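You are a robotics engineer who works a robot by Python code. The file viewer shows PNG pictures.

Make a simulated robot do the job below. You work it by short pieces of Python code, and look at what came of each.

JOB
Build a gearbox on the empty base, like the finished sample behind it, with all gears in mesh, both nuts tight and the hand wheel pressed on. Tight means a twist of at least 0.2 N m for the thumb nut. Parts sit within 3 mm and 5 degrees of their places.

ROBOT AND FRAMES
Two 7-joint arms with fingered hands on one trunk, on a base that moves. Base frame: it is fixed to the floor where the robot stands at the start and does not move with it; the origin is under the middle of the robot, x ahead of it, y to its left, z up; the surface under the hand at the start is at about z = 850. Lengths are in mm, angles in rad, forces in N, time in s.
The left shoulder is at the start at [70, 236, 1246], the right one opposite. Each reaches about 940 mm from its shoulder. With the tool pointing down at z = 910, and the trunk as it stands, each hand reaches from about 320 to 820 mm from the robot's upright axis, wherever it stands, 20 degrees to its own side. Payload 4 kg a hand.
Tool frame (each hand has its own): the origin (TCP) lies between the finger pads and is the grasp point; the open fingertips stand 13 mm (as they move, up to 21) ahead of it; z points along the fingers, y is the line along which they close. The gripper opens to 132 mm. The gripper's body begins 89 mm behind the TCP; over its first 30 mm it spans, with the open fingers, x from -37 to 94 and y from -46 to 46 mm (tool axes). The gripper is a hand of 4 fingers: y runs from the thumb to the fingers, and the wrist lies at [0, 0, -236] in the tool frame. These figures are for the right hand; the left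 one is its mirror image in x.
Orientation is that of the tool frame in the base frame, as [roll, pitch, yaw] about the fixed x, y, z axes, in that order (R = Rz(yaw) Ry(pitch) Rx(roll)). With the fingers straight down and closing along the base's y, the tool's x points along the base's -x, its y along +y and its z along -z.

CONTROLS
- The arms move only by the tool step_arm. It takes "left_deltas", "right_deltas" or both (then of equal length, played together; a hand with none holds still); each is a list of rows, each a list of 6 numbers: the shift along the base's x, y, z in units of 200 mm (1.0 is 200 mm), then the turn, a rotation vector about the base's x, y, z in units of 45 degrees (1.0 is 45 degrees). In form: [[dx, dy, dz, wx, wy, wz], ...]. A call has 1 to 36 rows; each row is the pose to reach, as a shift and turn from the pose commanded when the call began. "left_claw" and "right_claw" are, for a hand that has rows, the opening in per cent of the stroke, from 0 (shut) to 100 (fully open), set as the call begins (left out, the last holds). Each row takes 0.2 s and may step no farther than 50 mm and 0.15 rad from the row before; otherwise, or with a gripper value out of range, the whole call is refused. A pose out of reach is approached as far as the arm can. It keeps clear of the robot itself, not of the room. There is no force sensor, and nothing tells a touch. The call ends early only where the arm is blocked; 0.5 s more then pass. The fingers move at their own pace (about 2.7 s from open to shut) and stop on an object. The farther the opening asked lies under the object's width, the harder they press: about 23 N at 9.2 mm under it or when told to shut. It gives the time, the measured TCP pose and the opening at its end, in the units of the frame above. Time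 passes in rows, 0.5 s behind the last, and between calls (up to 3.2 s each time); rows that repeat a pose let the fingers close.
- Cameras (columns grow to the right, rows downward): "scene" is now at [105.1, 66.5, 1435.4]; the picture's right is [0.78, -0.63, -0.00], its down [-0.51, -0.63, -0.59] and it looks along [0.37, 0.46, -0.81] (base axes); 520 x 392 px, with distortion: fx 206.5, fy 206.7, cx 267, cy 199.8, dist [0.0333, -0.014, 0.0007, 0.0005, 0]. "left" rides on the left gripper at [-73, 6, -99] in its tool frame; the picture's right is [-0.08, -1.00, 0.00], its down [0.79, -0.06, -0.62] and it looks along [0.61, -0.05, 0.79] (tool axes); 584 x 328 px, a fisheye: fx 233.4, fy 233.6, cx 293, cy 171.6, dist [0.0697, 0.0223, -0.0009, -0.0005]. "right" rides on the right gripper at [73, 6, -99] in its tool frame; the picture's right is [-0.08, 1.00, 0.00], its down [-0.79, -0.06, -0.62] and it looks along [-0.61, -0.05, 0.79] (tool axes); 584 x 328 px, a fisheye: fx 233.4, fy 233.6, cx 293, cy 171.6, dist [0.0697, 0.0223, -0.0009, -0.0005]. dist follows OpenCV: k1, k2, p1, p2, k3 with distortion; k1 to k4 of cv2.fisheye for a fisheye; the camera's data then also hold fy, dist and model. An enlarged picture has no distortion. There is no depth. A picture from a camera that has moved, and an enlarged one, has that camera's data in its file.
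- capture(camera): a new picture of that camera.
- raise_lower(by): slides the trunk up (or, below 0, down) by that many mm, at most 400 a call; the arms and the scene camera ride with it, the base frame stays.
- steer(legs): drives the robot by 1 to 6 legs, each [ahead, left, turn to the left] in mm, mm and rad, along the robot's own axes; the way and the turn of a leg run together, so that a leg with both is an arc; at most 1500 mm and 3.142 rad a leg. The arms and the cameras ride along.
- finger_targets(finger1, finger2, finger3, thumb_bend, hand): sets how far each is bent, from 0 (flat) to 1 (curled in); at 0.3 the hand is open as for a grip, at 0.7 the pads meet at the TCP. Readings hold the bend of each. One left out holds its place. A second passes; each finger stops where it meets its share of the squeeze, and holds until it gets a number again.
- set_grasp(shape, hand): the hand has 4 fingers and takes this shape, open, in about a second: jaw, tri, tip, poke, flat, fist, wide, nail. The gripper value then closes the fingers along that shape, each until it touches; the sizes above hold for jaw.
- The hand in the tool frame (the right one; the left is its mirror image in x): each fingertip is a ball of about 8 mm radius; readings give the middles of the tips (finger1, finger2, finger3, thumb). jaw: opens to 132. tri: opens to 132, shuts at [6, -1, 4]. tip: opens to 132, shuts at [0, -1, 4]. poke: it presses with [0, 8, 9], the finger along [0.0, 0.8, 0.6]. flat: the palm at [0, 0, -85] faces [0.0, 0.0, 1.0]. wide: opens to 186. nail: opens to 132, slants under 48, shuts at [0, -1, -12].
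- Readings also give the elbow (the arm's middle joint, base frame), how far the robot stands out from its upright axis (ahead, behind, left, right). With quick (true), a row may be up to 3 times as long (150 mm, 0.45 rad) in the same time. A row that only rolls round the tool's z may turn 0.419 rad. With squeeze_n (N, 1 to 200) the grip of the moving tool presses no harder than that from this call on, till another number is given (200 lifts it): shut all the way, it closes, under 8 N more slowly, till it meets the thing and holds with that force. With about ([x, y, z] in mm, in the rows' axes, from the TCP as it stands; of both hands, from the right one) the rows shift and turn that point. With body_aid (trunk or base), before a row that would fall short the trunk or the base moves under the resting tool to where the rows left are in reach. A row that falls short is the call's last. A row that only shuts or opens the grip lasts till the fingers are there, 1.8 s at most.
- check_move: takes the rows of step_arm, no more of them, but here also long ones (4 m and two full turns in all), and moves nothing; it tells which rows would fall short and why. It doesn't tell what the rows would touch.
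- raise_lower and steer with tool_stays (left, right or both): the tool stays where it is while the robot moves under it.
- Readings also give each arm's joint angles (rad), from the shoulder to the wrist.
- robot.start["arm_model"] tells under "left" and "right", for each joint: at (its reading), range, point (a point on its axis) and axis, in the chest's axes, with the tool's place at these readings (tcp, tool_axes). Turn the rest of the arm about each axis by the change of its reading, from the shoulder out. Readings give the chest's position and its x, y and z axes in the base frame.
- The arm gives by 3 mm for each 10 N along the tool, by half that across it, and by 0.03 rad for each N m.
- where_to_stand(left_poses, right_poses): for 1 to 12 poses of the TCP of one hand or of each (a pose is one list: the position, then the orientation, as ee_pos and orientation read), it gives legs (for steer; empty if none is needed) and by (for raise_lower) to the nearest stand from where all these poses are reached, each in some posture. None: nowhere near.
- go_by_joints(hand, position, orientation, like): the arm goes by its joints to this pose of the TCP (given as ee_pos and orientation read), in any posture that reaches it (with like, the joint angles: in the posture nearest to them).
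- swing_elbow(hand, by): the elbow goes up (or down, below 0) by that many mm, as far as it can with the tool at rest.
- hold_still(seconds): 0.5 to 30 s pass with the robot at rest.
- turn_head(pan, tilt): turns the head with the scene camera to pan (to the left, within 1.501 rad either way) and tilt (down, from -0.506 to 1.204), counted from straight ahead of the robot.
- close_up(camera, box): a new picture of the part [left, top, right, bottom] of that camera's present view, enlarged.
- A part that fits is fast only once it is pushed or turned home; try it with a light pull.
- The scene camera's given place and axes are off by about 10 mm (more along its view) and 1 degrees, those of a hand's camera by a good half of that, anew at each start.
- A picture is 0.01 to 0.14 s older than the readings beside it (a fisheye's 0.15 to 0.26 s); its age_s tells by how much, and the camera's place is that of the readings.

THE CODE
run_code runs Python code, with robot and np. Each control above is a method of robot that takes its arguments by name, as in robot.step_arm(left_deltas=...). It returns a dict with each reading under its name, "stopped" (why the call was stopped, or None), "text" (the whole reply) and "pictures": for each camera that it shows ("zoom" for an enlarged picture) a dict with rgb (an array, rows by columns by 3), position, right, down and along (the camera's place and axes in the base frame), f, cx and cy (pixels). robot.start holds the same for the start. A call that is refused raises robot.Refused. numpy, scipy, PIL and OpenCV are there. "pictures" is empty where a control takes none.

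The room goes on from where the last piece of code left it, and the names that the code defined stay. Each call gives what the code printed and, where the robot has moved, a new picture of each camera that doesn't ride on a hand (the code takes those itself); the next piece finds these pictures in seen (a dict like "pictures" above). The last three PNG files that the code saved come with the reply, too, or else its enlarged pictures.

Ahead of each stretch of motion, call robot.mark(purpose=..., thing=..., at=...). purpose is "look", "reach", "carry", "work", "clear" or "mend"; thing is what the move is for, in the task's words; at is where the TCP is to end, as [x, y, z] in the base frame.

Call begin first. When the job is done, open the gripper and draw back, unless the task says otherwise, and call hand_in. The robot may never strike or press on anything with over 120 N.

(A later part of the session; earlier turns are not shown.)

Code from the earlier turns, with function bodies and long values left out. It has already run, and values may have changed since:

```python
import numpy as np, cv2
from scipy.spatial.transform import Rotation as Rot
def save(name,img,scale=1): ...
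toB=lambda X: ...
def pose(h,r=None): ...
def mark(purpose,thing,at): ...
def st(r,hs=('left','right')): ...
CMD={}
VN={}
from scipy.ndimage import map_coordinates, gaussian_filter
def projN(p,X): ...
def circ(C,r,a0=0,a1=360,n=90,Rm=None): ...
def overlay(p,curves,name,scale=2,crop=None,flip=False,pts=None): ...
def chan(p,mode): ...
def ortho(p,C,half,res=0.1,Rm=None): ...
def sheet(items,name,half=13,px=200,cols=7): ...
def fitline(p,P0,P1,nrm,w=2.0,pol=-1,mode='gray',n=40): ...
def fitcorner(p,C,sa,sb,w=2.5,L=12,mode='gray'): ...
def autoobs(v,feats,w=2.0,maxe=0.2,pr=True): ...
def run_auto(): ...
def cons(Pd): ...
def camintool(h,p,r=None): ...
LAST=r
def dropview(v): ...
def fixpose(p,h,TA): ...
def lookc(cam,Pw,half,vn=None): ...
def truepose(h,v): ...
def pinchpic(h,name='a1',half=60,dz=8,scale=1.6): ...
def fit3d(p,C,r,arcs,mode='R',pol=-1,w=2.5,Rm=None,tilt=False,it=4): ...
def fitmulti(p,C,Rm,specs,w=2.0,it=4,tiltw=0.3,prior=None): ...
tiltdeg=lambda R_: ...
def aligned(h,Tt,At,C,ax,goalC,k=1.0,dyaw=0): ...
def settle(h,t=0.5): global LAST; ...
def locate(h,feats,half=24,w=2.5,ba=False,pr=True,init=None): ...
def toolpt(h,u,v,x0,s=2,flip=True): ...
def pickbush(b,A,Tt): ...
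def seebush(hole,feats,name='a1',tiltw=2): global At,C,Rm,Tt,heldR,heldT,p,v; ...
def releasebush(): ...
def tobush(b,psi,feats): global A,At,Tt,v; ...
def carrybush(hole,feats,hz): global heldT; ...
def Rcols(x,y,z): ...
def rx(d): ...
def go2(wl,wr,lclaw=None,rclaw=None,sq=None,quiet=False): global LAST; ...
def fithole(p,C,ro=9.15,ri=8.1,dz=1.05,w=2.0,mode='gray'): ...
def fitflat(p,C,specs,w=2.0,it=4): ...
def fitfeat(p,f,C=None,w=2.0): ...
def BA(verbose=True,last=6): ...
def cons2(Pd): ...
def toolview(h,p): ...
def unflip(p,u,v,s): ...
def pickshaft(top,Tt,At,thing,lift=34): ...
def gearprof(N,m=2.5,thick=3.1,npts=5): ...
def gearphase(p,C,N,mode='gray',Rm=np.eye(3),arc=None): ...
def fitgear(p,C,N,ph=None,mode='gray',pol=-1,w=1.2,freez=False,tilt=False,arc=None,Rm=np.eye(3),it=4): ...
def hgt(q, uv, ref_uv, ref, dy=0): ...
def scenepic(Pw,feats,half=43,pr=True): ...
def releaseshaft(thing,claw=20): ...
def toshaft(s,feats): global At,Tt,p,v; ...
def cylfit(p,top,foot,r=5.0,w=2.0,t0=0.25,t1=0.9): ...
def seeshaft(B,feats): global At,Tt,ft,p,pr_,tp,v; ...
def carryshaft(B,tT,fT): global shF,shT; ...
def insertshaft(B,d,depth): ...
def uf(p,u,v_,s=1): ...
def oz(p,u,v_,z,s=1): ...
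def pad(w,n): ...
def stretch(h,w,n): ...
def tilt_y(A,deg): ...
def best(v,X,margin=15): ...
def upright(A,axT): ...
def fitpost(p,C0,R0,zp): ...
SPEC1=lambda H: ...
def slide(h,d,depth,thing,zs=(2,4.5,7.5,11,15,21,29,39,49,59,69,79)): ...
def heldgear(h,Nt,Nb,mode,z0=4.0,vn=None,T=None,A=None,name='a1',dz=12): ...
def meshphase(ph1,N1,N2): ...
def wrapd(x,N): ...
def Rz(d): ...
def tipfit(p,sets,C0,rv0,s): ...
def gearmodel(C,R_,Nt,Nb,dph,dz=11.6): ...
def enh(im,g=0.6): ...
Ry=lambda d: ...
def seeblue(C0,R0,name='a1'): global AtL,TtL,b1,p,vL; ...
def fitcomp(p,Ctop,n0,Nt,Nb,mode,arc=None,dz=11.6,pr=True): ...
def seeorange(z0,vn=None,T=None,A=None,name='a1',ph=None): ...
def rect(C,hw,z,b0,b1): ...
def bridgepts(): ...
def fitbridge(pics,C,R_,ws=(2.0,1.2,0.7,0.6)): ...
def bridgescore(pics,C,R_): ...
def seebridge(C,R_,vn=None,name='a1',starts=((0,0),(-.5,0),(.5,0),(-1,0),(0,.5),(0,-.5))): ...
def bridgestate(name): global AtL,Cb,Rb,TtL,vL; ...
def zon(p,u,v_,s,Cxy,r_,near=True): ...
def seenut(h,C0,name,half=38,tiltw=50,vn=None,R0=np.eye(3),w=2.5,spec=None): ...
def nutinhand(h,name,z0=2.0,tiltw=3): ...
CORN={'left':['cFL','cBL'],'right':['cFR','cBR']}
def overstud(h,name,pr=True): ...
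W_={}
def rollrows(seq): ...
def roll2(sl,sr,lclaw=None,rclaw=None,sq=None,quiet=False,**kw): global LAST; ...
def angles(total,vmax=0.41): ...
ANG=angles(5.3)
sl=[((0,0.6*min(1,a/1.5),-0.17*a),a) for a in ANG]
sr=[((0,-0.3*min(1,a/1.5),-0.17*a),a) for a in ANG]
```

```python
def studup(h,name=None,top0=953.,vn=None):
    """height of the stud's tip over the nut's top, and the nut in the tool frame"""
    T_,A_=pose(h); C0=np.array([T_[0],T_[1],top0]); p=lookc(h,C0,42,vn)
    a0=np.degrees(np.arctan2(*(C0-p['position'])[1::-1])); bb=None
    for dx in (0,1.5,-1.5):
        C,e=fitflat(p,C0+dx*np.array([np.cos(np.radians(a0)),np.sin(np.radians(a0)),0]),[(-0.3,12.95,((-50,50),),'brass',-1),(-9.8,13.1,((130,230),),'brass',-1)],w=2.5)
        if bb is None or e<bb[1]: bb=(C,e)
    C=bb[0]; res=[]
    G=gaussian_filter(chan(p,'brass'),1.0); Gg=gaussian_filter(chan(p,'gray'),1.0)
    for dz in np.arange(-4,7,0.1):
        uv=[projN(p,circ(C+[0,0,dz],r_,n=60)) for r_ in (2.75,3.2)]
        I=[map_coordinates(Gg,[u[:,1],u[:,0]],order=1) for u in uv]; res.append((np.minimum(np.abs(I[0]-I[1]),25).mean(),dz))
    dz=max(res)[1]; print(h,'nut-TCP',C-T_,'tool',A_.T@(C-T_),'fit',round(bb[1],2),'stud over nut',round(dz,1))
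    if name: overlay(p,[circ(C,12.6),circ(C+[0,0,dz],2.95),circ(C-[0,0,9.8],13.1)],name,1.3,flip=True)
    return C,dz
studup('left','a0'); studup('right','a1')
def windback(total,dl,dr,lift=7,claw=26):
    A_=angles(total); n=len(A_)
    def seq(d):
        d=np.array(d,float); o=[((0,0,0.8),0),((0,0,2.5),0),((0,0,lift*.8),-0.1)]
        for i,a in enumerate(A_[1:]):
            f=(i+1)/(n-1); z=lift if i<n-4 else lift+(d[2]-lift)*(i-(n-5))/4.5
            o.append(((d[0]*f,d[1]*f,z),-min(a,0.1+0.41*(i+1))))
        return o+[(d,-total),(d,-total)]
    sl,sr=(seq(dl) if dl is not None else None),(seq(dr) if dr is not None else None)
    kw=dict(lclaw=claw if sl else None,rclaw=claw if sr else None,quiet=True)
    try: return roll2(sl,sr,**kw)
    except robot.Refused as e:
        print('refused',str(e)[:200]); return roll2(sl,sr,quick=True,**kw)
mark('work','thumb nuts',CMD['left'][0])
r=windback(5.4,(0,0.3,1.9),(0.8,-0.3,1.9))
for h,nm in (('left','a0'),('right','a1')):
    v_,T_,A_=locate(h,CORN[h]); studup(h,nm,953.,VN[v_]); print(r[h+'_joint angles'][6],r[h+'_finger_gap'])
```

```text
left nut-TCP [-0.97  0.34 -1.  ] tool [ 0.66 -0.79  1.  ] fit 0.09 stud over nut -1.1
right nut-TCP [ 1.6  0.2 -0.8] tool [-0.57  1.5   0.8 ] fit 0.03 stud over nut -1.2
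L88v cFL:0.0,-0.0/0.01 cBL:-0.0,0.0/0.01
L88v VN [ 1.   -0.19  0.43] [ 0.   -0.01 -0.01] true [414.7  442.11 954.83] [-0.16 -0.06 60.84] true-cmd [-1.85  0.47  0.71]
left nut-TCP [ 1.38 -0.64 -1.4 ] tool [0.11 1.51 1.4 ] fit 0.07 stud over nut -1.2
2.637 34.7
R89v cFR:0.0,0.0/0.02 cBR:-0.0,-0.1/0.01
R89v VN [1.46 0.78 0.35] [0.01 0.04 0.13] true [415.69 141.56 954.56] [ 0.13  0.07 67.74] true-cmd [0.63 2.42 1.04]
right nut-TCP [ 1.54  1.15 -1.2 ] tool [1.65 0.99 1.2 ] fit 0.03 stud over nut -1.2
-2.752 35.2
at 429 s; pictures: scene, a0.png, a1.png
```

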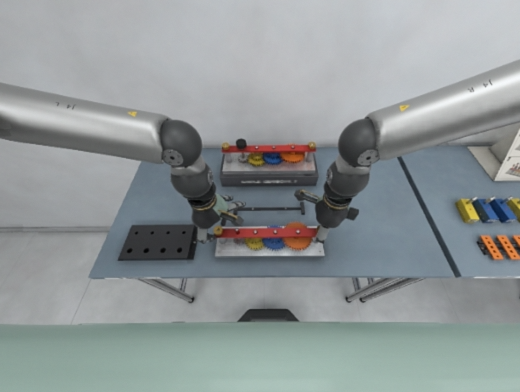

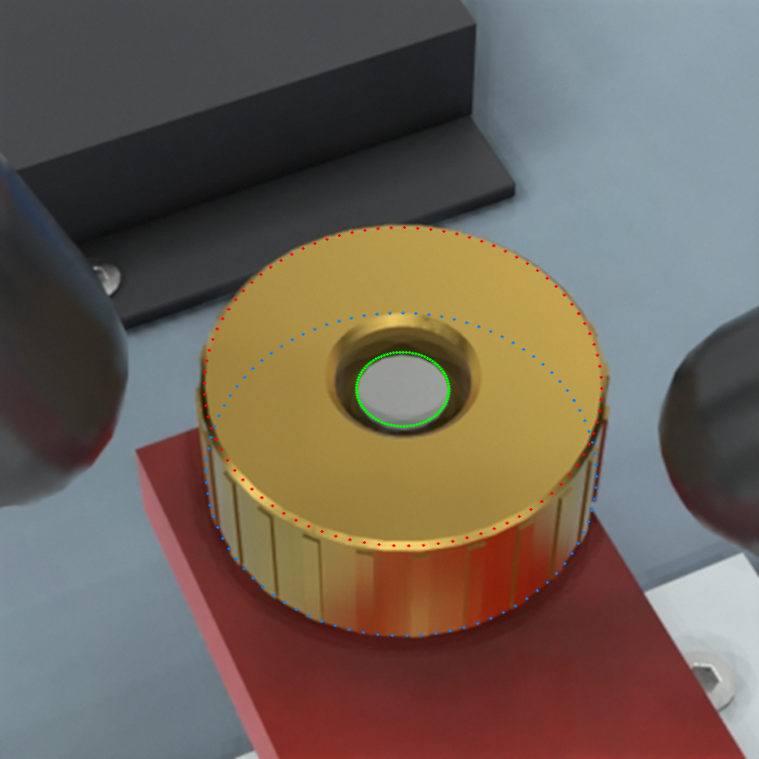

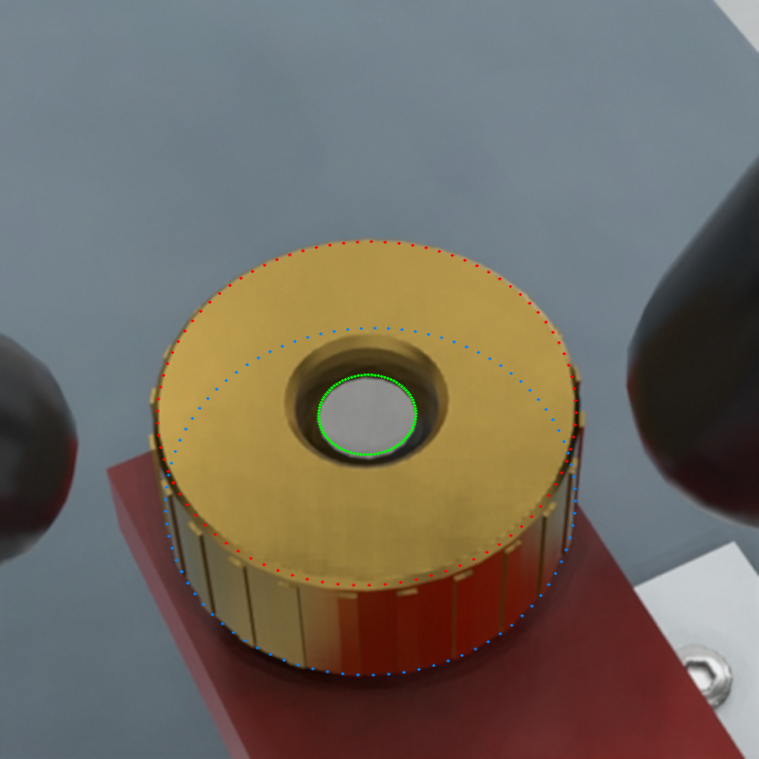

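```python
def stroke(total,dl,dr,feed,sq=8):
    A_=angles(total)
    def seq(d):
        d=np.array(d,float); return [(d*f,0) for f in (.5,1,1,1)]+[(d-[0,0,feed*a/total],a) for a in A_+[A_[-1]]]
    return roll2(seq(dl) if dl is not None else None,seq(dr) if dr is not None else None,lclaw=0 if dl is not None else None,rclaw=0 if dr is not None else None,sq=sq)
r=stroke(5.4,(0.7,-0.2,-0.3),(0,0.1,-0.1),1.4)
uL=studup('left','a0',951.8)[1]; uR=studup('right','a1',951.8)[1]
```

```text
t=433.7 left T=[414.21 441.07 952.7 ] rxyz=[ -0.21  -0.4  111.21] gap=21.3 q=[1.913, 0.499, -2.211, 2.224, -1.028, -0.033, -2.723]
    meas-cmd [-3.05 -0.38  0.27] [ 0.45 -0.05 -0.13] [[-0.6, 17.4, 5.9], [0.0, -19.6, 3.0]]
t=433.7 right T=[414.67 141.03 953.  ] rxyz=[ -0.09  -0.06 117.97] gap=23.1 q=[1.714, 0.656, -1.963, 2.224, -1.258, -0.098, 2.613]
    meas-cmd [-0.38  1.79  0.98] [ 0.09 -0.05 -0.37] [[0.8, 17.5, 3.8], [0.4, -20.9, 2.8]]
left nut-TCP [ 0.35 -1.03 -0.9 ] tool [-1.1  -0.05  0.89] fit 0.03 stud over nut -0.1
right nut-TCP [ 0.79  0.55 -1.2 ] tool [0.11 0.95 1.2 ] fit 0.03 stud over nut -0.2
at 434 s; pictures: scene, a0.png, a1.png
```

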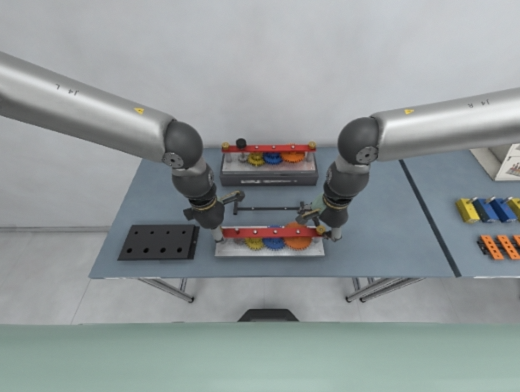

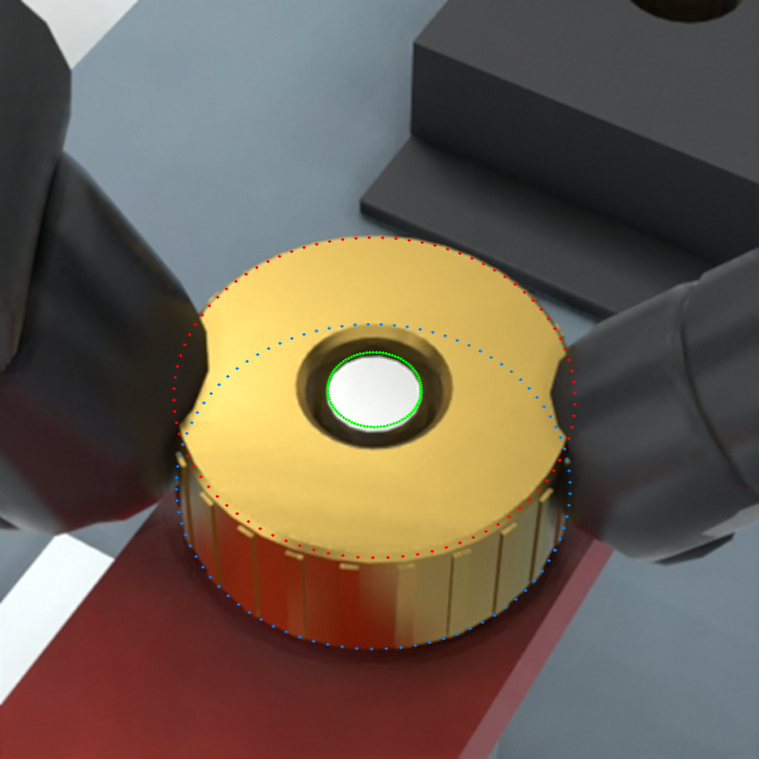

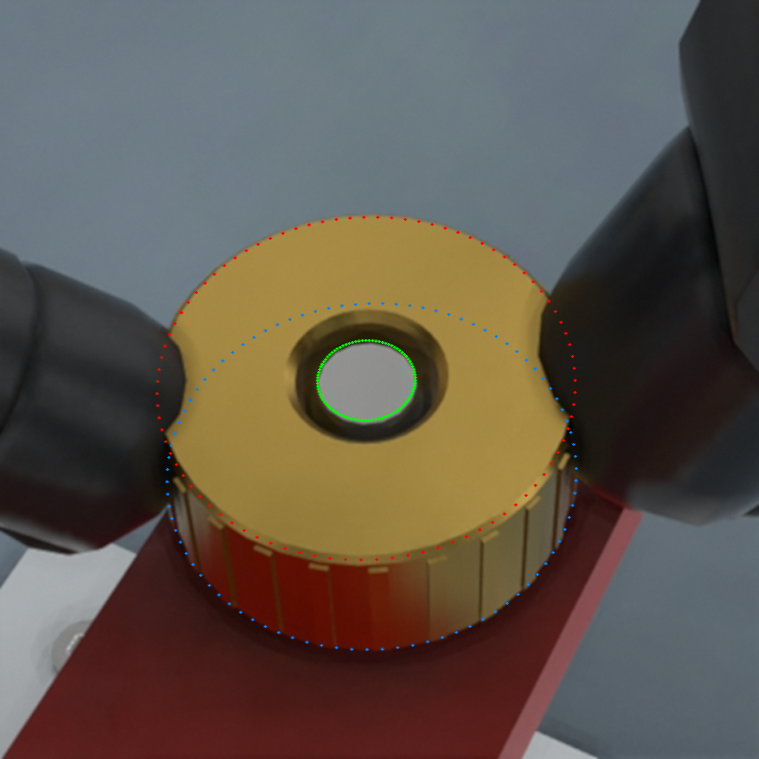

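```python
top=952.1
for k,(dz,feed) in enumerate(((0.2,1.0),(0.0,0.8))):
    windback(5.4,(0,0,dz),(0,0,dz),lift=8+k)
    r=stroke(5.4,(0,0,0),(0,0,0),feed); top-=1.07
    uL=studup('left','a0',top)[1]; uR=studup('right','a1',top)[1]
    assert abs(uL-(952-top))<0.8 and abs(uR-(952-top))<0.8
```

```text
t=443.9 left T=[414.53 442.02 952.4 ] rxyz=[ -0.21  -0.4  111.43] gap=20.5 q=[1.93, 0.482, -2.243, 2.218, -0.995, -0.03, -2.716]
    meas-cmd [-2.72  0.57  0.77] [ 0.45 -0.05  0.1 ] [[0.1, 19.0, 5.3], [-0.1, -19.9, 3.7]]
t=443.9 right T=[413.3  139.01 951.6 ] rxyz=[  0.49   0.17 118.08] gap=21.0 q=[1.703, 0.654, -1.962, 2.213, -1.262, -0.096, 2.604]
    meas-cmd [-1.75 -0.23  0.38] [-0.38  0.35 -0.25] [[0.3, 19.1, 3.9], [-0.3, -18.7, 3.2]]
left nut-TCP [-0.16 -0.67 -1.37] tool [-0.57 -0.4   1.36] fit 0.09 stud over nut 0.4
right nut-TCP [ 1.12  1.46 -0.57] tool [0.76 1.67 0.55] fit 0.12 stud over nut 0.6
refused row 15 steps farther than a row can; nothing moved
t=454.1 left T=[414.74 441.27 951.3 ] rxyz=[ -0.26  -0.23 111.21] gap=19.9 q=[1.922, 0.501, -2.21, 2.227, -1.028, -0.026, -2.719]
    meas-cmd [-2.52 -0.18  0.47] [ 0.31 -0.16 -0.13] [[0.4, 19.1, 6.7], [0.6, -19.9, 3.6]]
t=454.1 right T=[413.74 140.68 950.8 ] rxyz=[  0.38   0.17 117.85] gap=20.6 q=[1.719, 0.649, -1.96, 2.217, -1.265, -0.079, 2.616]
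    meas-cmd [-1.31  1.44  0.38] [-0.33  0.25 -0.48] [[-0.2, 17.8, 4.7], [0.0, -19.5, 2.5]]
left nut-TCP [-0.2  -0.68 -1.34] tool [-0.57 -0.44  1.34] fit 0.09 stud over nut 1.6
right nut-TCP [ 0.74  0.35 -0.84] tool [-0.04  0.83  0.83] fit 0.06 stud over nut 1.6
at 454 s; pictures: scene, a0.png, a1.png
```

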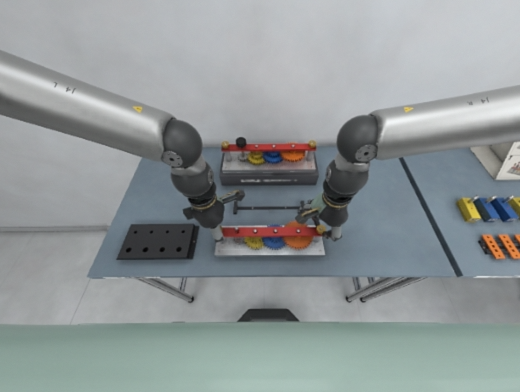

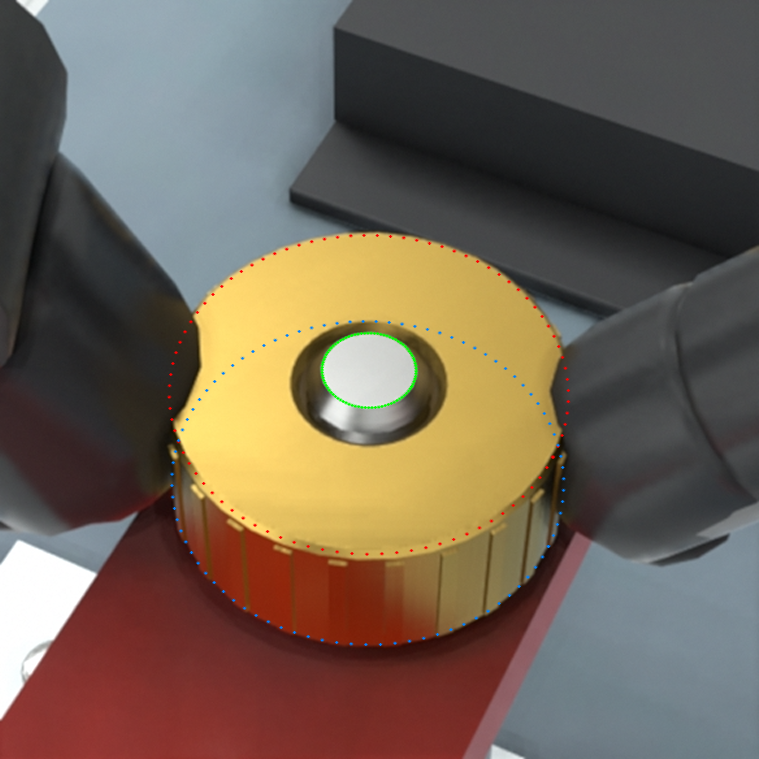

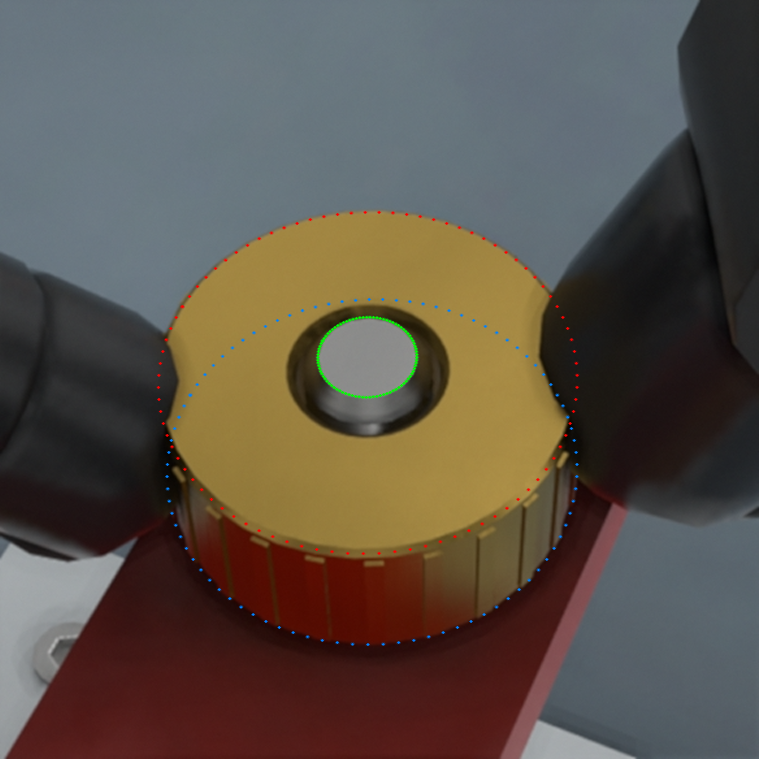

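```python
top=950.3
for k in range(2):
    windback(5.4,(0,0,0.2 if k==0 else 0),(0,0,0.3 if k==0 else 0),lift=8)
    r=stroke(5.4,(0,0,0),(0,0,0),0.0); top-=1.07
    uL=studup('left','a0',top)[1]; uR=studup('right','a1',top)[1]
    if abs(uL-(951.9-top))>0.5 or abs(uR-(951.9-top))>0.5: break
```

```text
t=464.5 left T=[414.37 442.87 950.8 ] rxyz=[ -0.21  -0.52 111.61] gap=22.0 q=[1.929, 0.485, -2.241, 2.222, -0.998, -0.033, -2.714]
    meas-cmd [-2.88  1.42 -0.23] [ 0.56 -0.    0.27] [[-0.5, 18.3, 4.2], [-0.2, -20.7, 2.5]]
t=464.5 right T=[415.87 139.81 951.7 ] rxyz=[  0.21   0.   118.2 ] gap=21.1 q=[1.707, 0.658, -1.963, 2.215, -1.258, -0.096, 2.599]
    meas-cmd [0.82 0.57 0.98] [-0.1   0.18 -0.14] [[0.4, 18.7, 4.7], [0.1, -19.3, 4.0]]
left nut-TCP [ 0.22 -2.26 -1.57] tool [-2.19 -0.63  1.55] fit 0.03 stud over nut 2.4
right nut-TCP [-0.47  2.09 -2.47] tool [2.06 0.59 2.47] fit 0.04 stud over nut 2.6
t=474.2 left T=[415.15 440.97 951.  ] rxyz=[ -0.15  -0.52 111.49] gap=20.4 q=[1.902, 0.503, -2.204, 2.218, -1.033, -0.037, -2.723]
    meas-cmd [-2.11 -0.48 -0.03] [0.53 0.05 0.16] [[-0.4, 18.1, 4.8], [0.6, -18.8, 4.2]]
t=474.2 right T=[415.96 139.77 951.8 ] rxyz=[ -0.03   0.11 118.31] gap=21.9 q=[1.7, 0.656, -1.955, 2.218, -1.265, -0.103, 2.602]
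    meas-cmd [0.91 0.53 1.08] [-0.08 -0.08 -0.02] [[0.0, 19.1, 4.9], [-0.2, -20.6, 2.5]]
left nut-TCP [-0.55  0.43 -2.84] tool [ 0.58 -0.36  2.84] fit 0.12 stud over nut 2.5
right nut-TCP [ 0.01  1.76 -3.64] tool [1.55 0.84 3.64] fit 0.11 stud over nut 2.5
at 474 s; pictures: scene, a0.png, a1.png
```

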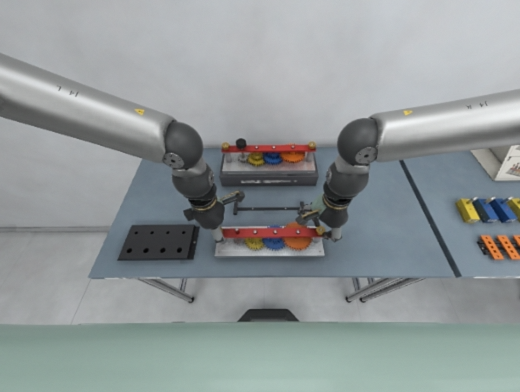

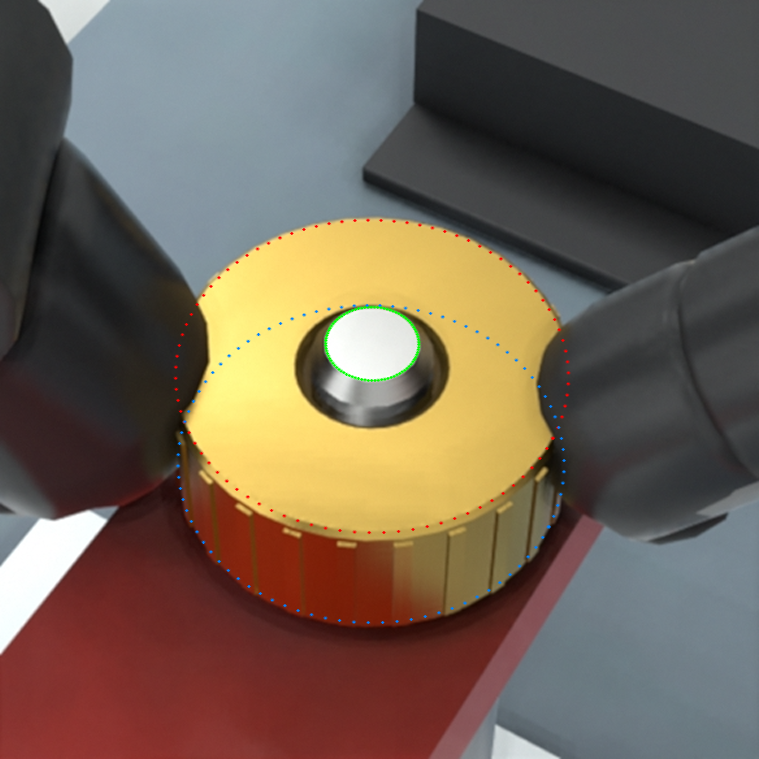

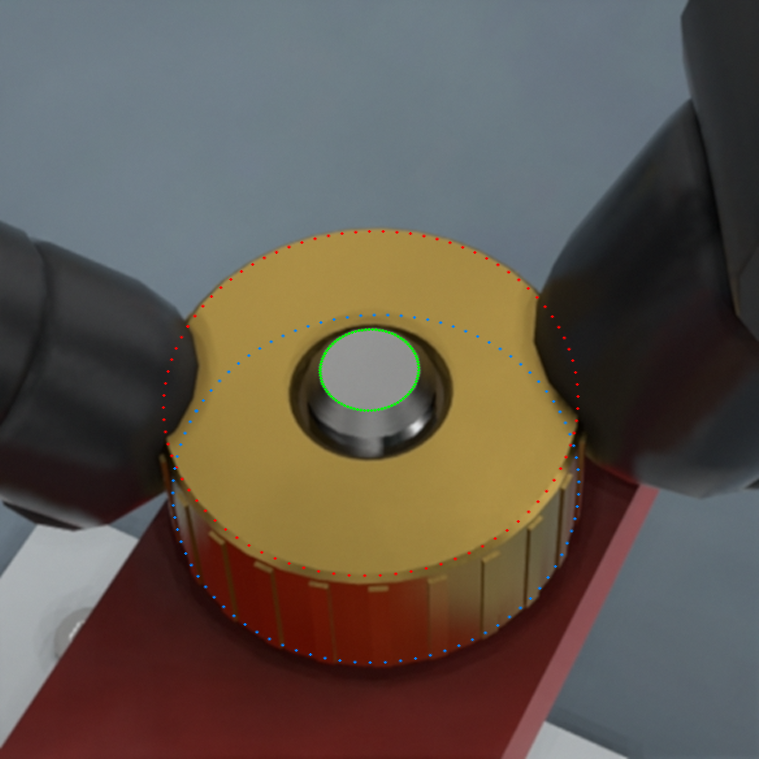

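```python
print(LAST['text'])
for h,n in (('left','a1'),('right','a2')):
    studup(h,n,949.3)
p=lookc('scene',np.array([560,300,930.]),130); save('a3',p['rgb'],1.3)
```

```text
time: 474.2
left_ee_pos: [192.9, 574.1, 951.0]
left_orientation: [3.139, -0.009, 2.377]
left_finger_gap: 20.4
left_shape: tip
left_bend: [0.15, 0.64, 0.25, 0.64]
left_fingertips: [[-23.1, 89.1, -1.0], [-0.4, 18.1, 4.8], [22.9, 78.8, 2.9], [0.6, -18.8, 4.2]]
left_joint angles: [1.902, 0.503, -2.204, 2.218, -1.033, -0.037, -2.723]
left_elbow: [75.7, 784.8, 1414.1]
right_ee_pos: [319.5, 300.8, 951.8]
right_orientation: [3.141, 0.002, 2.496]
right_finger_gap: 21.9
right_shape: tip
right_bend: [0.27, 0.64, 0.27, 0.63]
right_fingertips: [[23.2, 77.8, 4.2], [0.0, 19.1, 4.9], [-22.9, 77.0, 3.7], [-0.2, -20.6, 2.5]]
right_joint angles: [1.7, 0.656, -1.955, 2.218, -1.265, -0.103, 2.602]
right_elbow: [398.6, 46.7, 1356.1]
left joints allow a turn about the tool's z of: [0.349, -5.76]
right joints allow a turn about the tool's z of: [0.349, -5.585]
trunk travel left (down, up): [-806.0, 134.0]
robot x, y, heading: [-105.8, 281.7, 0.433]
stands out: [497.0, 288.0, 459.0, 501.0]
chest position: [-101.9, 283.6, 1328.1]
chest axes: [[0.9091, 0.4166, -0.0037], [-0.4166, 0.9091, 0.0002], [0.0035, 0.0014, 1.0]]
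head pan, tilt: [0.0, 0.981]
left nut-TCP [-0.09 -0.44 -1.7 ] tool [-0.39 -0.25  1.7 ] fit 0.04 stud over nut 2.5
right nut-TCP [-0.38  2.49 -2.5 ] tool [2.38 0.84 2.5 ] fit 0.04 stud over nut 2.6
at 474 s; pictures: a1.png, a2.png, a3.png
```

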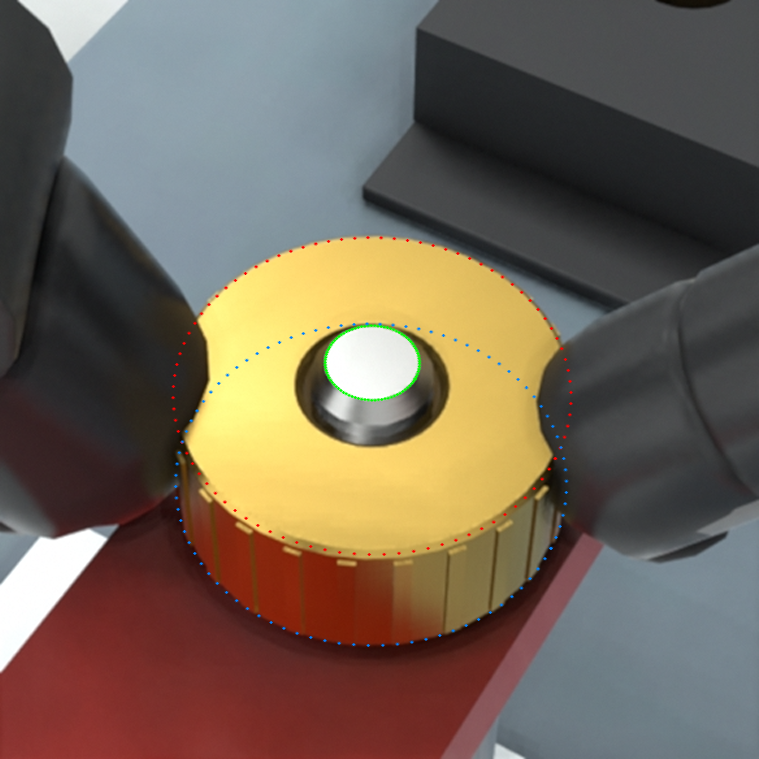

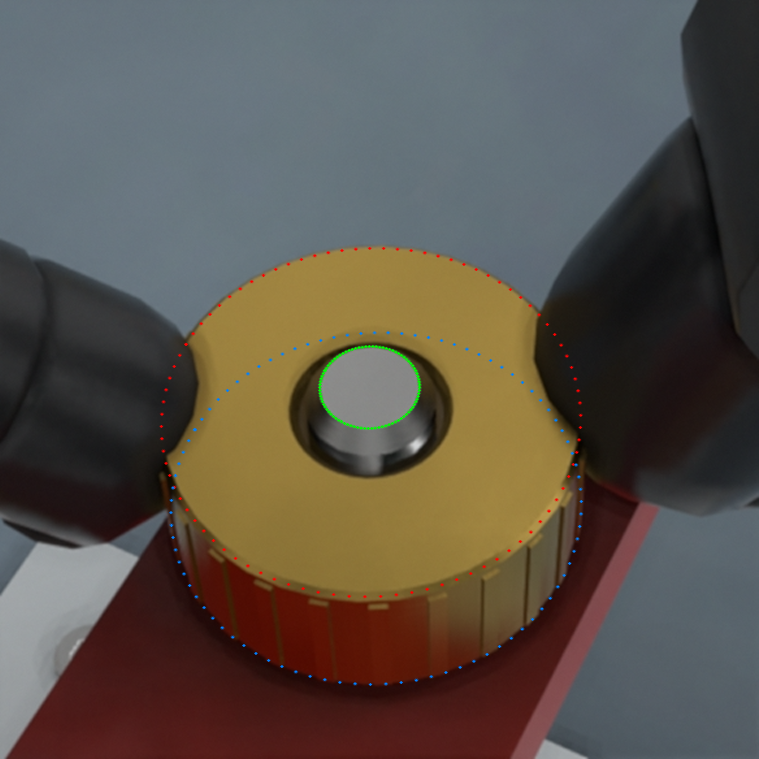

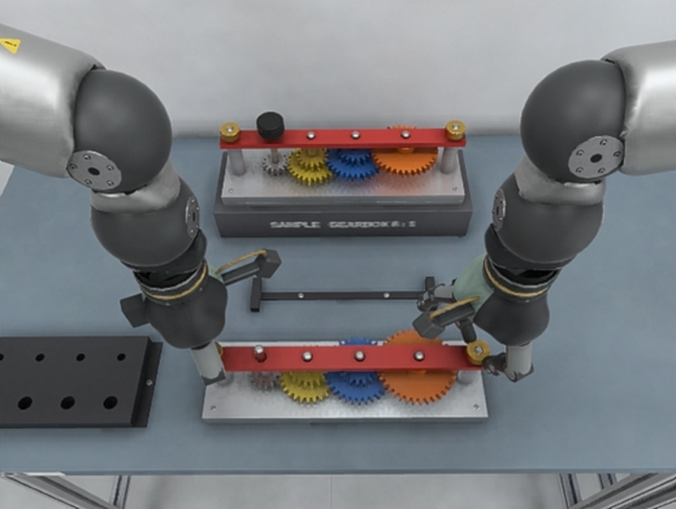

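```python
def ribphase(h,name=None):
    T_,A_=pose(h); C,dz=studup(h,name,949.3)
    p=lookc(h,C,42); a0=np.arctan2(*(p['position']-C)[1::-1])
    G=gaussian_filter(chan(p,'gray'),0.8); th=a0+np.radians(np.linspace(-45,45,361)); out=[]
    for z_,r_ in ((-1.0,13.1),(-0.8,13.1),(-1.3,13.1)):
        Pw=C+np.c_[r_*np.cos(th),r_*np.sin(th),np.full_like(th,z_)]; u=projN(p,Pw); I=map_coordinates(G,[u[:,1],u[:,0]],order=1)
        I=I-gaussian_filter(I,40); c=(I*np.hanning(361)*np.exp(24j*th)).sum(); out.append((round(np.degrees(np.angle(c))/24%15,1),round(abs(c))))
    print('   rib phase',out); return out
for h in ('left','right'): ribphase(h)
mark('work','thumb nuts',[415.5,141.8,951])
windback(3.2,(-0.5,0,0),(0,1.2,0),lift=7)
for h,n in (('left','a1'),('right','a2')):
    T_,A_=pose(h); print(h,T_,CMD[h][0],np.degrees(np.arctan2(A_[1,0],A_[0,0]))); ribphase(h,n)
```

```text
left nut-TCP [-0.1  -0.44 -1.7 ] tool [-0.39 -0.26  1.7 ] fit 0.04 stud over nut 2.4
   rib phase [(np.float64(6.9), 187), (np.float64(5.4), 350), (np.float64(6.7), 206)]
right nut-TCP [-0.38  2.49 -2.5 ] tool [2.38 0.84 2.5 ] fit 0.04 stud over nut 2.6
   rib phase [(np.float64(13.2), 179), (np.float64(12.5), 281), (np.float64(13.1), 189)]
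left [415.49 441.47 951.2 ] [416.75 441.45 951.03] -65.32270767477537
left nut-TCP [ 0.02  0.99 -1.9 ] tool [-0.9  -0.44  1.89] fit 0.03 stud over nut 2.5
   rib phase [(np.float64(0.7), 82), (np.float64(11.9), 44), (np.float64(0.3), 56)]
right [413.76 140.01 951.1 ] [415.05 140.44 950.72] -58.389918353692416
right nut-TCP [-0.54  0.8  -1.8 ] tool [-0.96  0.05  1.8 ] fit 0.06 stud over nut 2.4
   rib phase [(np.float64(1.3), 98), (np.float64(14.7), 505), (np.float64(0.8), 102)]
at 478 s; pictures: scene, a1.png, a2.png
```

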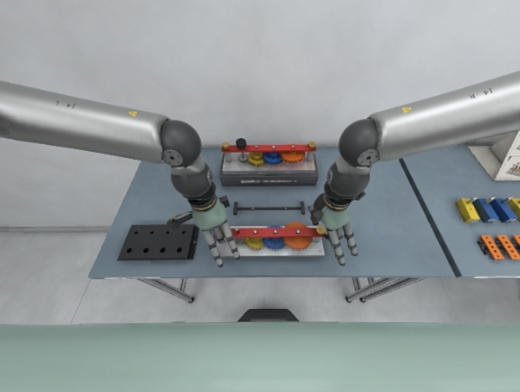

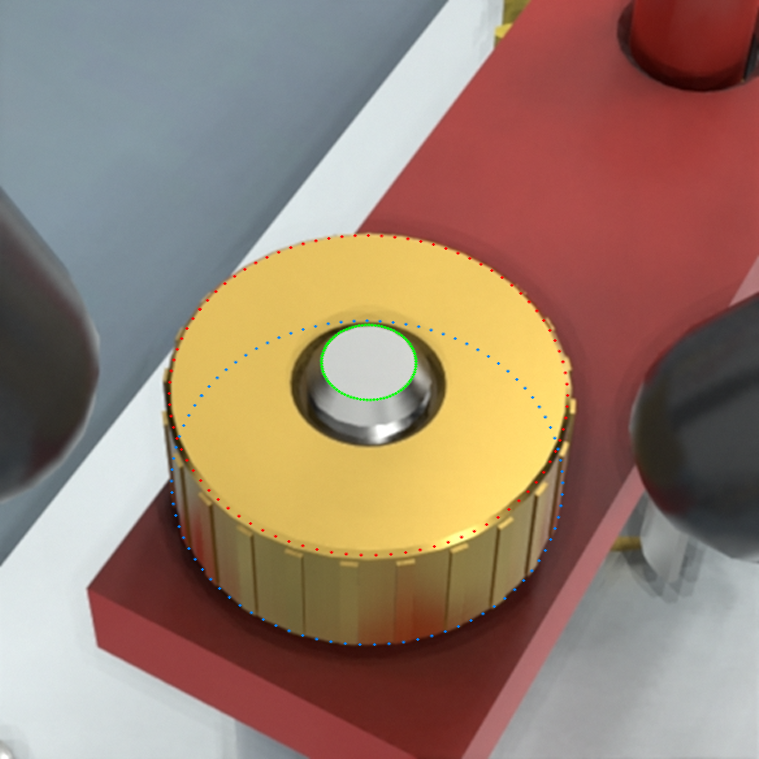

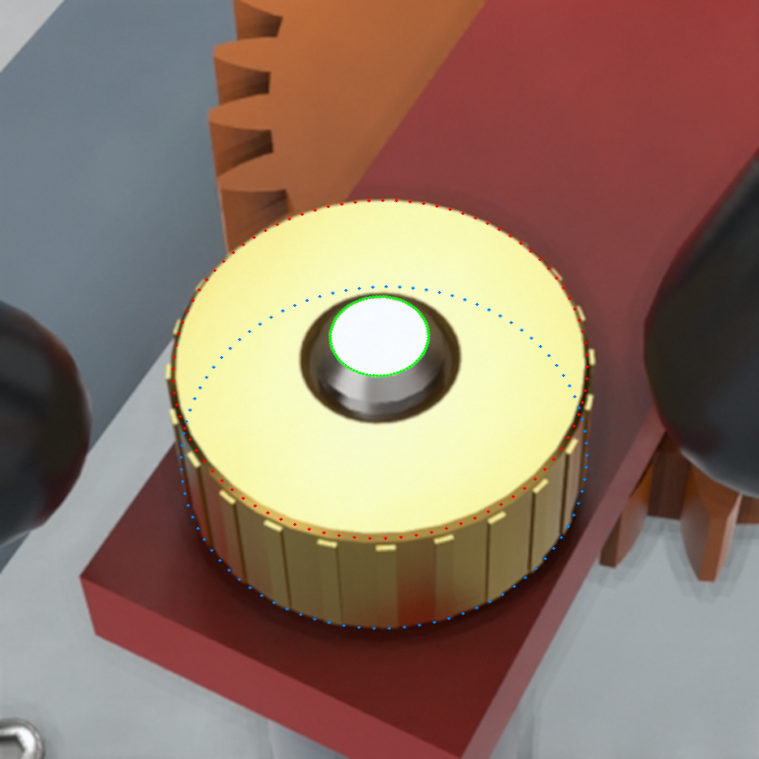

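```python
mark('work','thumb nuts',[415.5,141.8,951])
r=stroke(1.2,(0,0.4,-0.3),(0,0.4,-0.3),0,sq=22)
print(r['left_finger_gap'],r['right_finger_gap'],r['left_bend'],r['right_bend'])
for h,n in (('left','a1'),('right','a2')):
    T_,A_=pose(h); print(h,T_,CMD[h][0],np.degrees(np.arctan2(A_[1,0],A_[0,0]))); ribphase(h,n)
```

```text
t=481.1 left T=[417.86 445.66 950.5 ] rxyz=[  -0.26   -0.17 -133.85] gap=21.0 q=[1.819, 0.567, -2.082, 2.215, -1.148, -0.051, -0.75]
    meas-cmd [ 1.11  3.82 -0.23] [0.06 0.31 0.23] [[-0.1, 15.6, 5.4], [-0.4, -19.7, 3.2]]
t=481.1 right T=[417.11 145.85 949.8 ] rxyz=[   0.03    0.11 -127.32] gap=21.0 q=[1.803, 0.616, -2.066, 2.229, -1.168, -0.073, 0.632]
    meas-cmd [ 2.05  5.01 -0.62] [ 0.07 -0.1  -0.24] [[0.9, 17.5, 3.5], [0.3, -18.9, 3.0]]
21.0 21.0 [0.15, 0.66, 0.22, 0.63] [0.27, 0.65, 0.23, 0.64]
left [417.86 445.66 950.5 ] [416.75 441.85 950.73] -133.84845997242184
left nut-TCP [-1.17 -3.08 -1.2 ] tool [ 3.03 -1.3   1.2 ] fit 0.02 stud over nut 2.6
   rib phase [(np.float64(6.3), 36), (np.float64(5.9), 834), (np.float64(5.8), 24)]
right [417.11 145.85 949.8 ] [415.05 140.84 950.42] -127.31674110793043
right nut-TCP [-0.67  0.18 -0.5 ] tool [0.27 0.64 0.5 ] fit 0.06 stud over nut -4.0
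   rib phase [(np.float64(12.8), 10), (np.float64(10.6), 13), (np.float64(13.7), 5)]
at 481 s; pictures: scene, a1.png, a2.png
```

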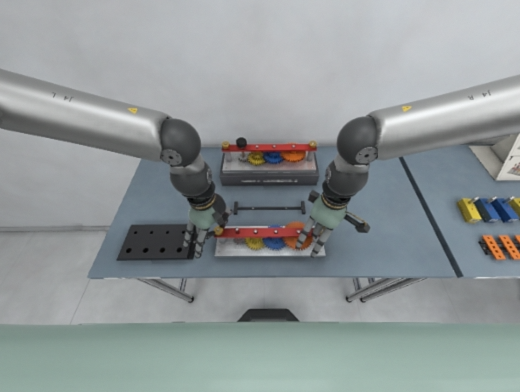

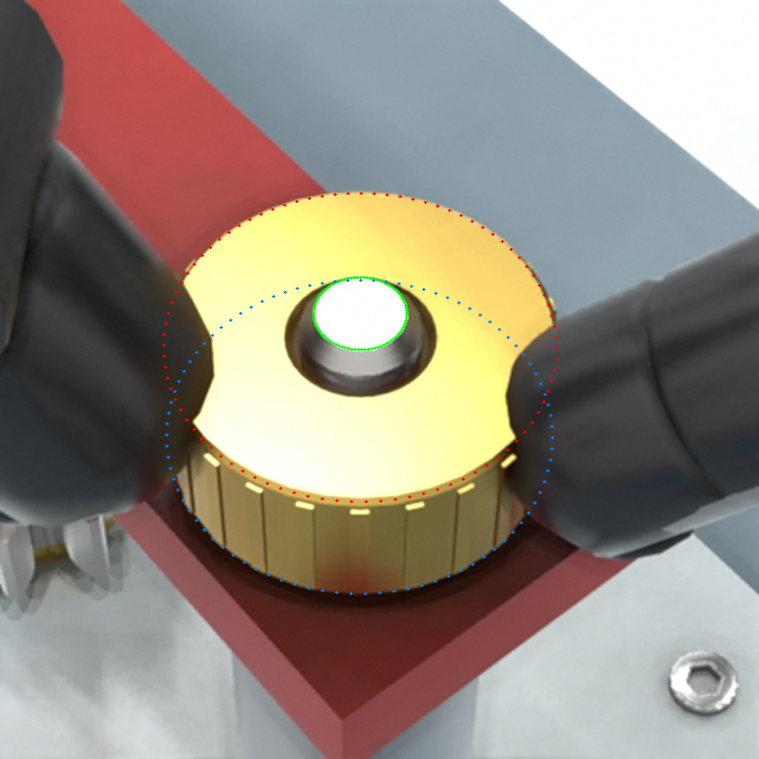

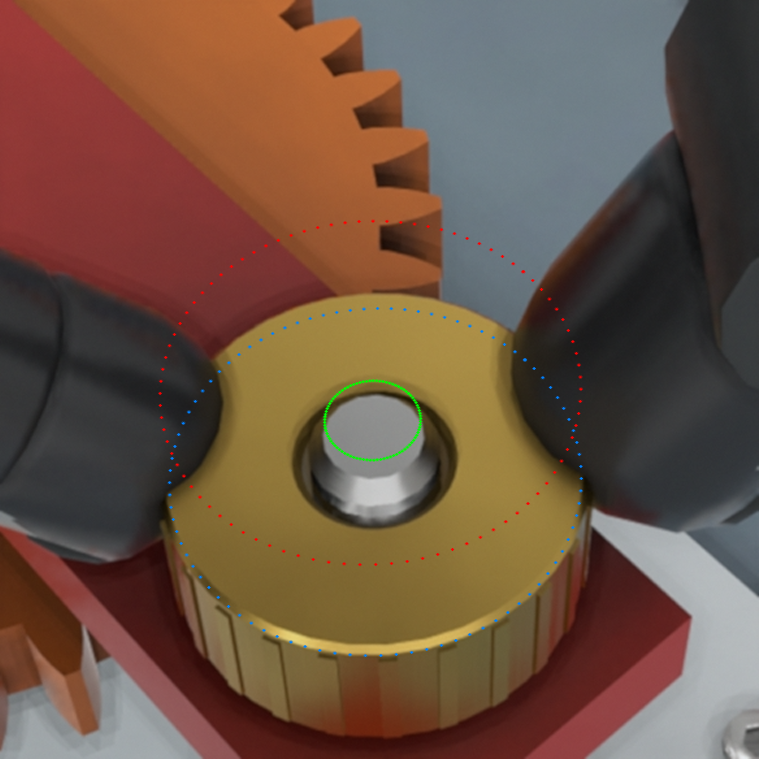

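```python
loaded={}
for h in ('left','right'):
    rr=robot.capture(camera=h); loaded[h]=rr['pictures'][h]
    print({k:v for k,v in rr.items() if k.startswith(h+'_ee') or k.startswith(h+'_ori') or k=='time'})
print(LAST['text'])
save('a1',loaded['left']['rgb'][::-1,::-1],2); save('a2',loaded['right']['rgb'][::-1,::-1],2)
```

```text
{}
{}
time: 481.1
left_ee_pos: [193.4, 579.5, 950.5]
left_orientation: [3.137, -0.003, -1.905]
left_finger_gap: 21.0
left_shape: tip
left_bend: [0.15, 0.66, 0.22, 0.63]
left_fingertips: [[-22.4, 88.7, -1.3], [-0.1, 15.6, 5.4], [23.0, 82.1, 2.0], [-0.4, -19.7, 3.2]]
left_joint angles: [1.819, 0.567, -2.082, 2.215, -1.148, -0.051, -0.75]
left_elbow: [63.6, 798.3, 1384.4]
right_ee_pos: [318.0, 306.8, 949.8]
right_orientation: [-3.141, 0.002, -1.791]
right_finger_gap: 21.0
right_shape: tip
right_bend: [0.27, 0.65, 0.23, 0.64]
right_fingertips: [[22.0, 76.8, 3.3], [0.9, 17.5, 3.5], [-23.8, 80.6, 2.9], [0.3, -18.9, 3.0]]
right_joint angles: [1.803, 0.616, -2.066, 2.229, -1.168, -0.073, 0.632]
right_elbow: [400.3, 56.6, 1377.0]
left joints allow a turn about the tool's z of: [2.269, -3.84]
right joints allow a turn about the tool's z of: [2.443, -3.665]
trunk travel left (down, up): [-806.0, 134.0]
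robot x, y, heading: [-105.7, 281.9, 0.433]
stands out: [467.0, 288.0, 478.0, 490.0]
chest position: [-100.5, 286.5, 1323.0]
chest axes: [[0.909, 0.4167, -0.0051], [-0.4167, 0.909, -0.0012], [0.0041, 0.0033, 1.0]]
head pan, tilt: [0.0, 0.981]
at 481 s; pictures: a1.png, a2.png
```

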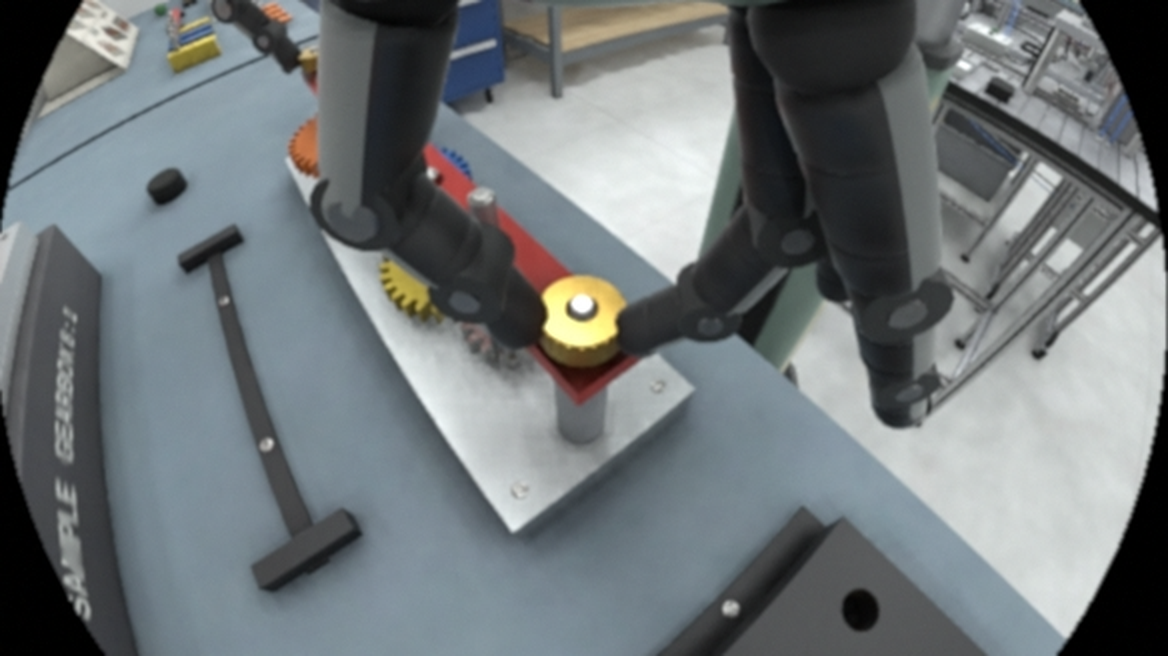

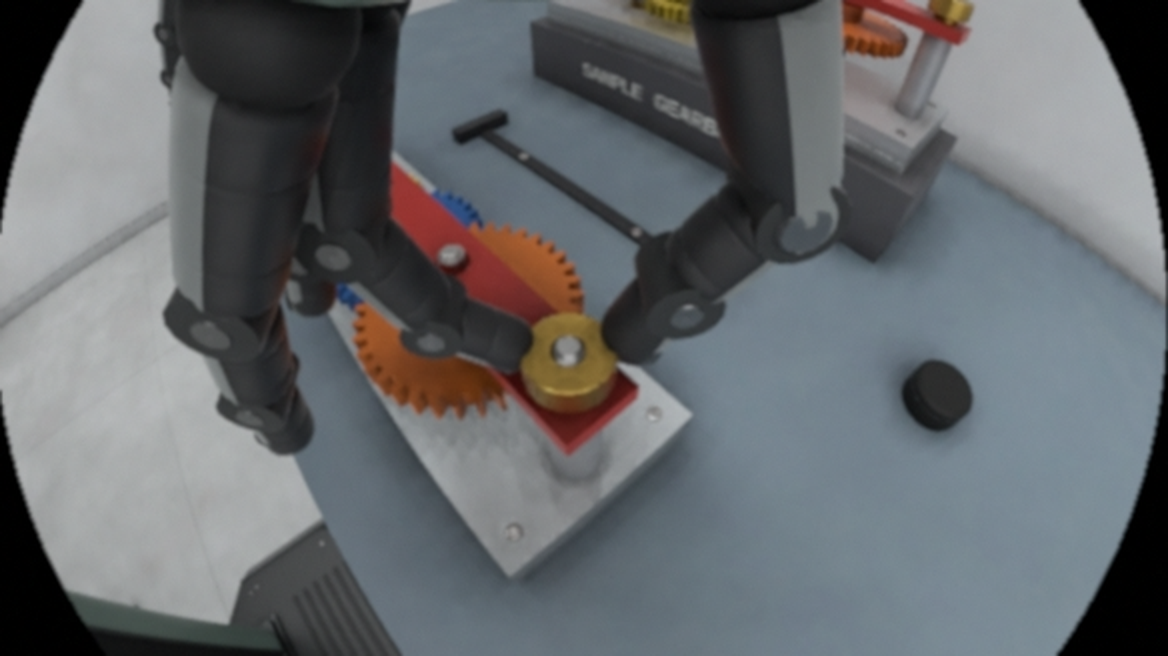

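```python
def nutfit(h,name=None):
    T_,A_=pose(h); C0=np.array([T_[0],T_[1],949.3]); p=lookc(h,C0,42); bb=None
    a0=np.arctan2(*(C0-p['position'])[1::-1])
    for dx in (0,1.5,-1.5,3,-3,4.5,-4.5,-6,6):
        C,e=fitflat(p,C0+dx*np.array([np.cos(a0),np.sin(a0),0]),[(-0.3,12.95,((-40,40),),'brass',-1),(-9.8,13.1,((130,230),),'brass',-1)],w=2.5)
        G=gaussian_filter(chan(p,'brass'),1.5); sc=0
        for z_,arc in ((-0.3,np.linspace(-40,40,30)),(-9.8,np.linspace(130,230,30))):
            th=a0+np.radians(arc); I=[]
            for r_ in (12.3,13.8):
                u=projN(p,C+np.c_[r_*np.cos(th),r_*np.sin(th),np.full_like(th,z_)]); I.append(map_coordinates(G,[u[:,1],u[:,0]],order=1))
            sc+=np.minimum(I[0]-I[1],40).mean()
        if bb is None or sc>bb[0]: bb=(sc,C)
    C=bb[1]; G=gaussian_filter(chan(p,'gray'),0.8); th=a0+np.pi+np.radians(np.linspace(-50,50,401)); zs=np.linspace(0.5,-10,60)
    U=np.array([map_coordinates(G,projN(p,C+np.c_[13.1*np.cos(th),13.1*np.sin(th),np.full_like(th,z_)])[:,::-1].T,order=1) for z_ in zs])
    print(h,'nut in tool',A_.T@(C-T_),'psi',round(np.degrees(np.arctan2(A_[1,0],A_[0,0])),2),'th0',round(np.degrees(th[0]),2))
    return dict(p=p,C=C,th=th,U=U)
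n0={h:nutfit(h) for h in ('left','right')}
mark('work','thumb nuts',[415.5,141.8,951])
def sq_(h):
    d=CMD[h][1][:,0]*0.8
    return [(d*0.3,0.06),(d*0.7,0.14),(d,0.2),(d,0.2)]
r=roll2(sq_('left'),sq_('right'))
print(r['chest position'],r['chest axes'])
n1={h:nutfit(h) for h in ('left','right')}
save('a1',np.hstack([n0['left']['p']['rgb'][::-1,::-1],n1['left']['p']['rgb'][::-1,::-1]]),1.1)
save('a2',np.hstack([n0['right']['p']['rgb'][::-1,::-1],n1['right']['p']['rgb'][::-1,::-1]]),1.1)
def unw(h):
    rows=[]
    t=np.linspace(n1[h]['th'][0],n0[h]['th'][-1],900)
    for n_ in (n0,n1):
        U=n_[h]['U']; V=np.array([np.interp(t,n_[h]['th'],u,left=0,right=0) for u in U]); rows.append(np.repeat(V,2,0))
    return np.vstack(rows)
im=np.vstack([unw('left'),np.zeros((20,900)),unw('right')]); save('a3',np.dstack([np.clip(im*1.4,0,255)]*3).astype(np.uint8),1.2)
```

```text
left nut in tool [ 3.03 -1.29  1.2 ] psi -133.85 th0 -0.13
right nut in tool [6.29 0.77 0.49] psi -127.32 th0 181.29
t=482.3 left T=[420.59 447.05 949.7 ] rxyz=[  -0.44    0.06 -145.65] gap=20.0 q=[1.827, 0.562, -2.089, 2.213, -1.147, -0.047, -0.953]
    meas-cmd [ 4.39  5.78 -1.03] [ 0.39  0.2  -0.12] [[-0.2, 13.7, 4.1], [0.4, -19.4, 2.4]]
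t=482.3 right T=[420.24 147.16 951.7 ] rxyz=[  -0.21    0.69 -138.95] gap=19.3 q=[1.791, 0.632, -2.046, 2.232, -1.178, -0.077, 0.827]
    meas-cmd [5.67 6.96 1.28] [ 0.61 -0.38 -0.41] [[-0.1, 15.0, 3.5], [0.3, -18.9, 3.0]]
[-98.4, 287.6, 1323.7] [[0.909, 0.4168, -0.0069], [-0.4168, 0.909, -0.0021], [0.0054, 0.0048, 1.0]]
left nut in tool [ 5.5  -1.81  0.38] psi -145.65 th0 -12.13
right nut in tool [8.43 0.31 2.3 ] psi -138.95 th0 170.01
at 482 s; pictures: scene, a1.png, a2.png, a3.png
```

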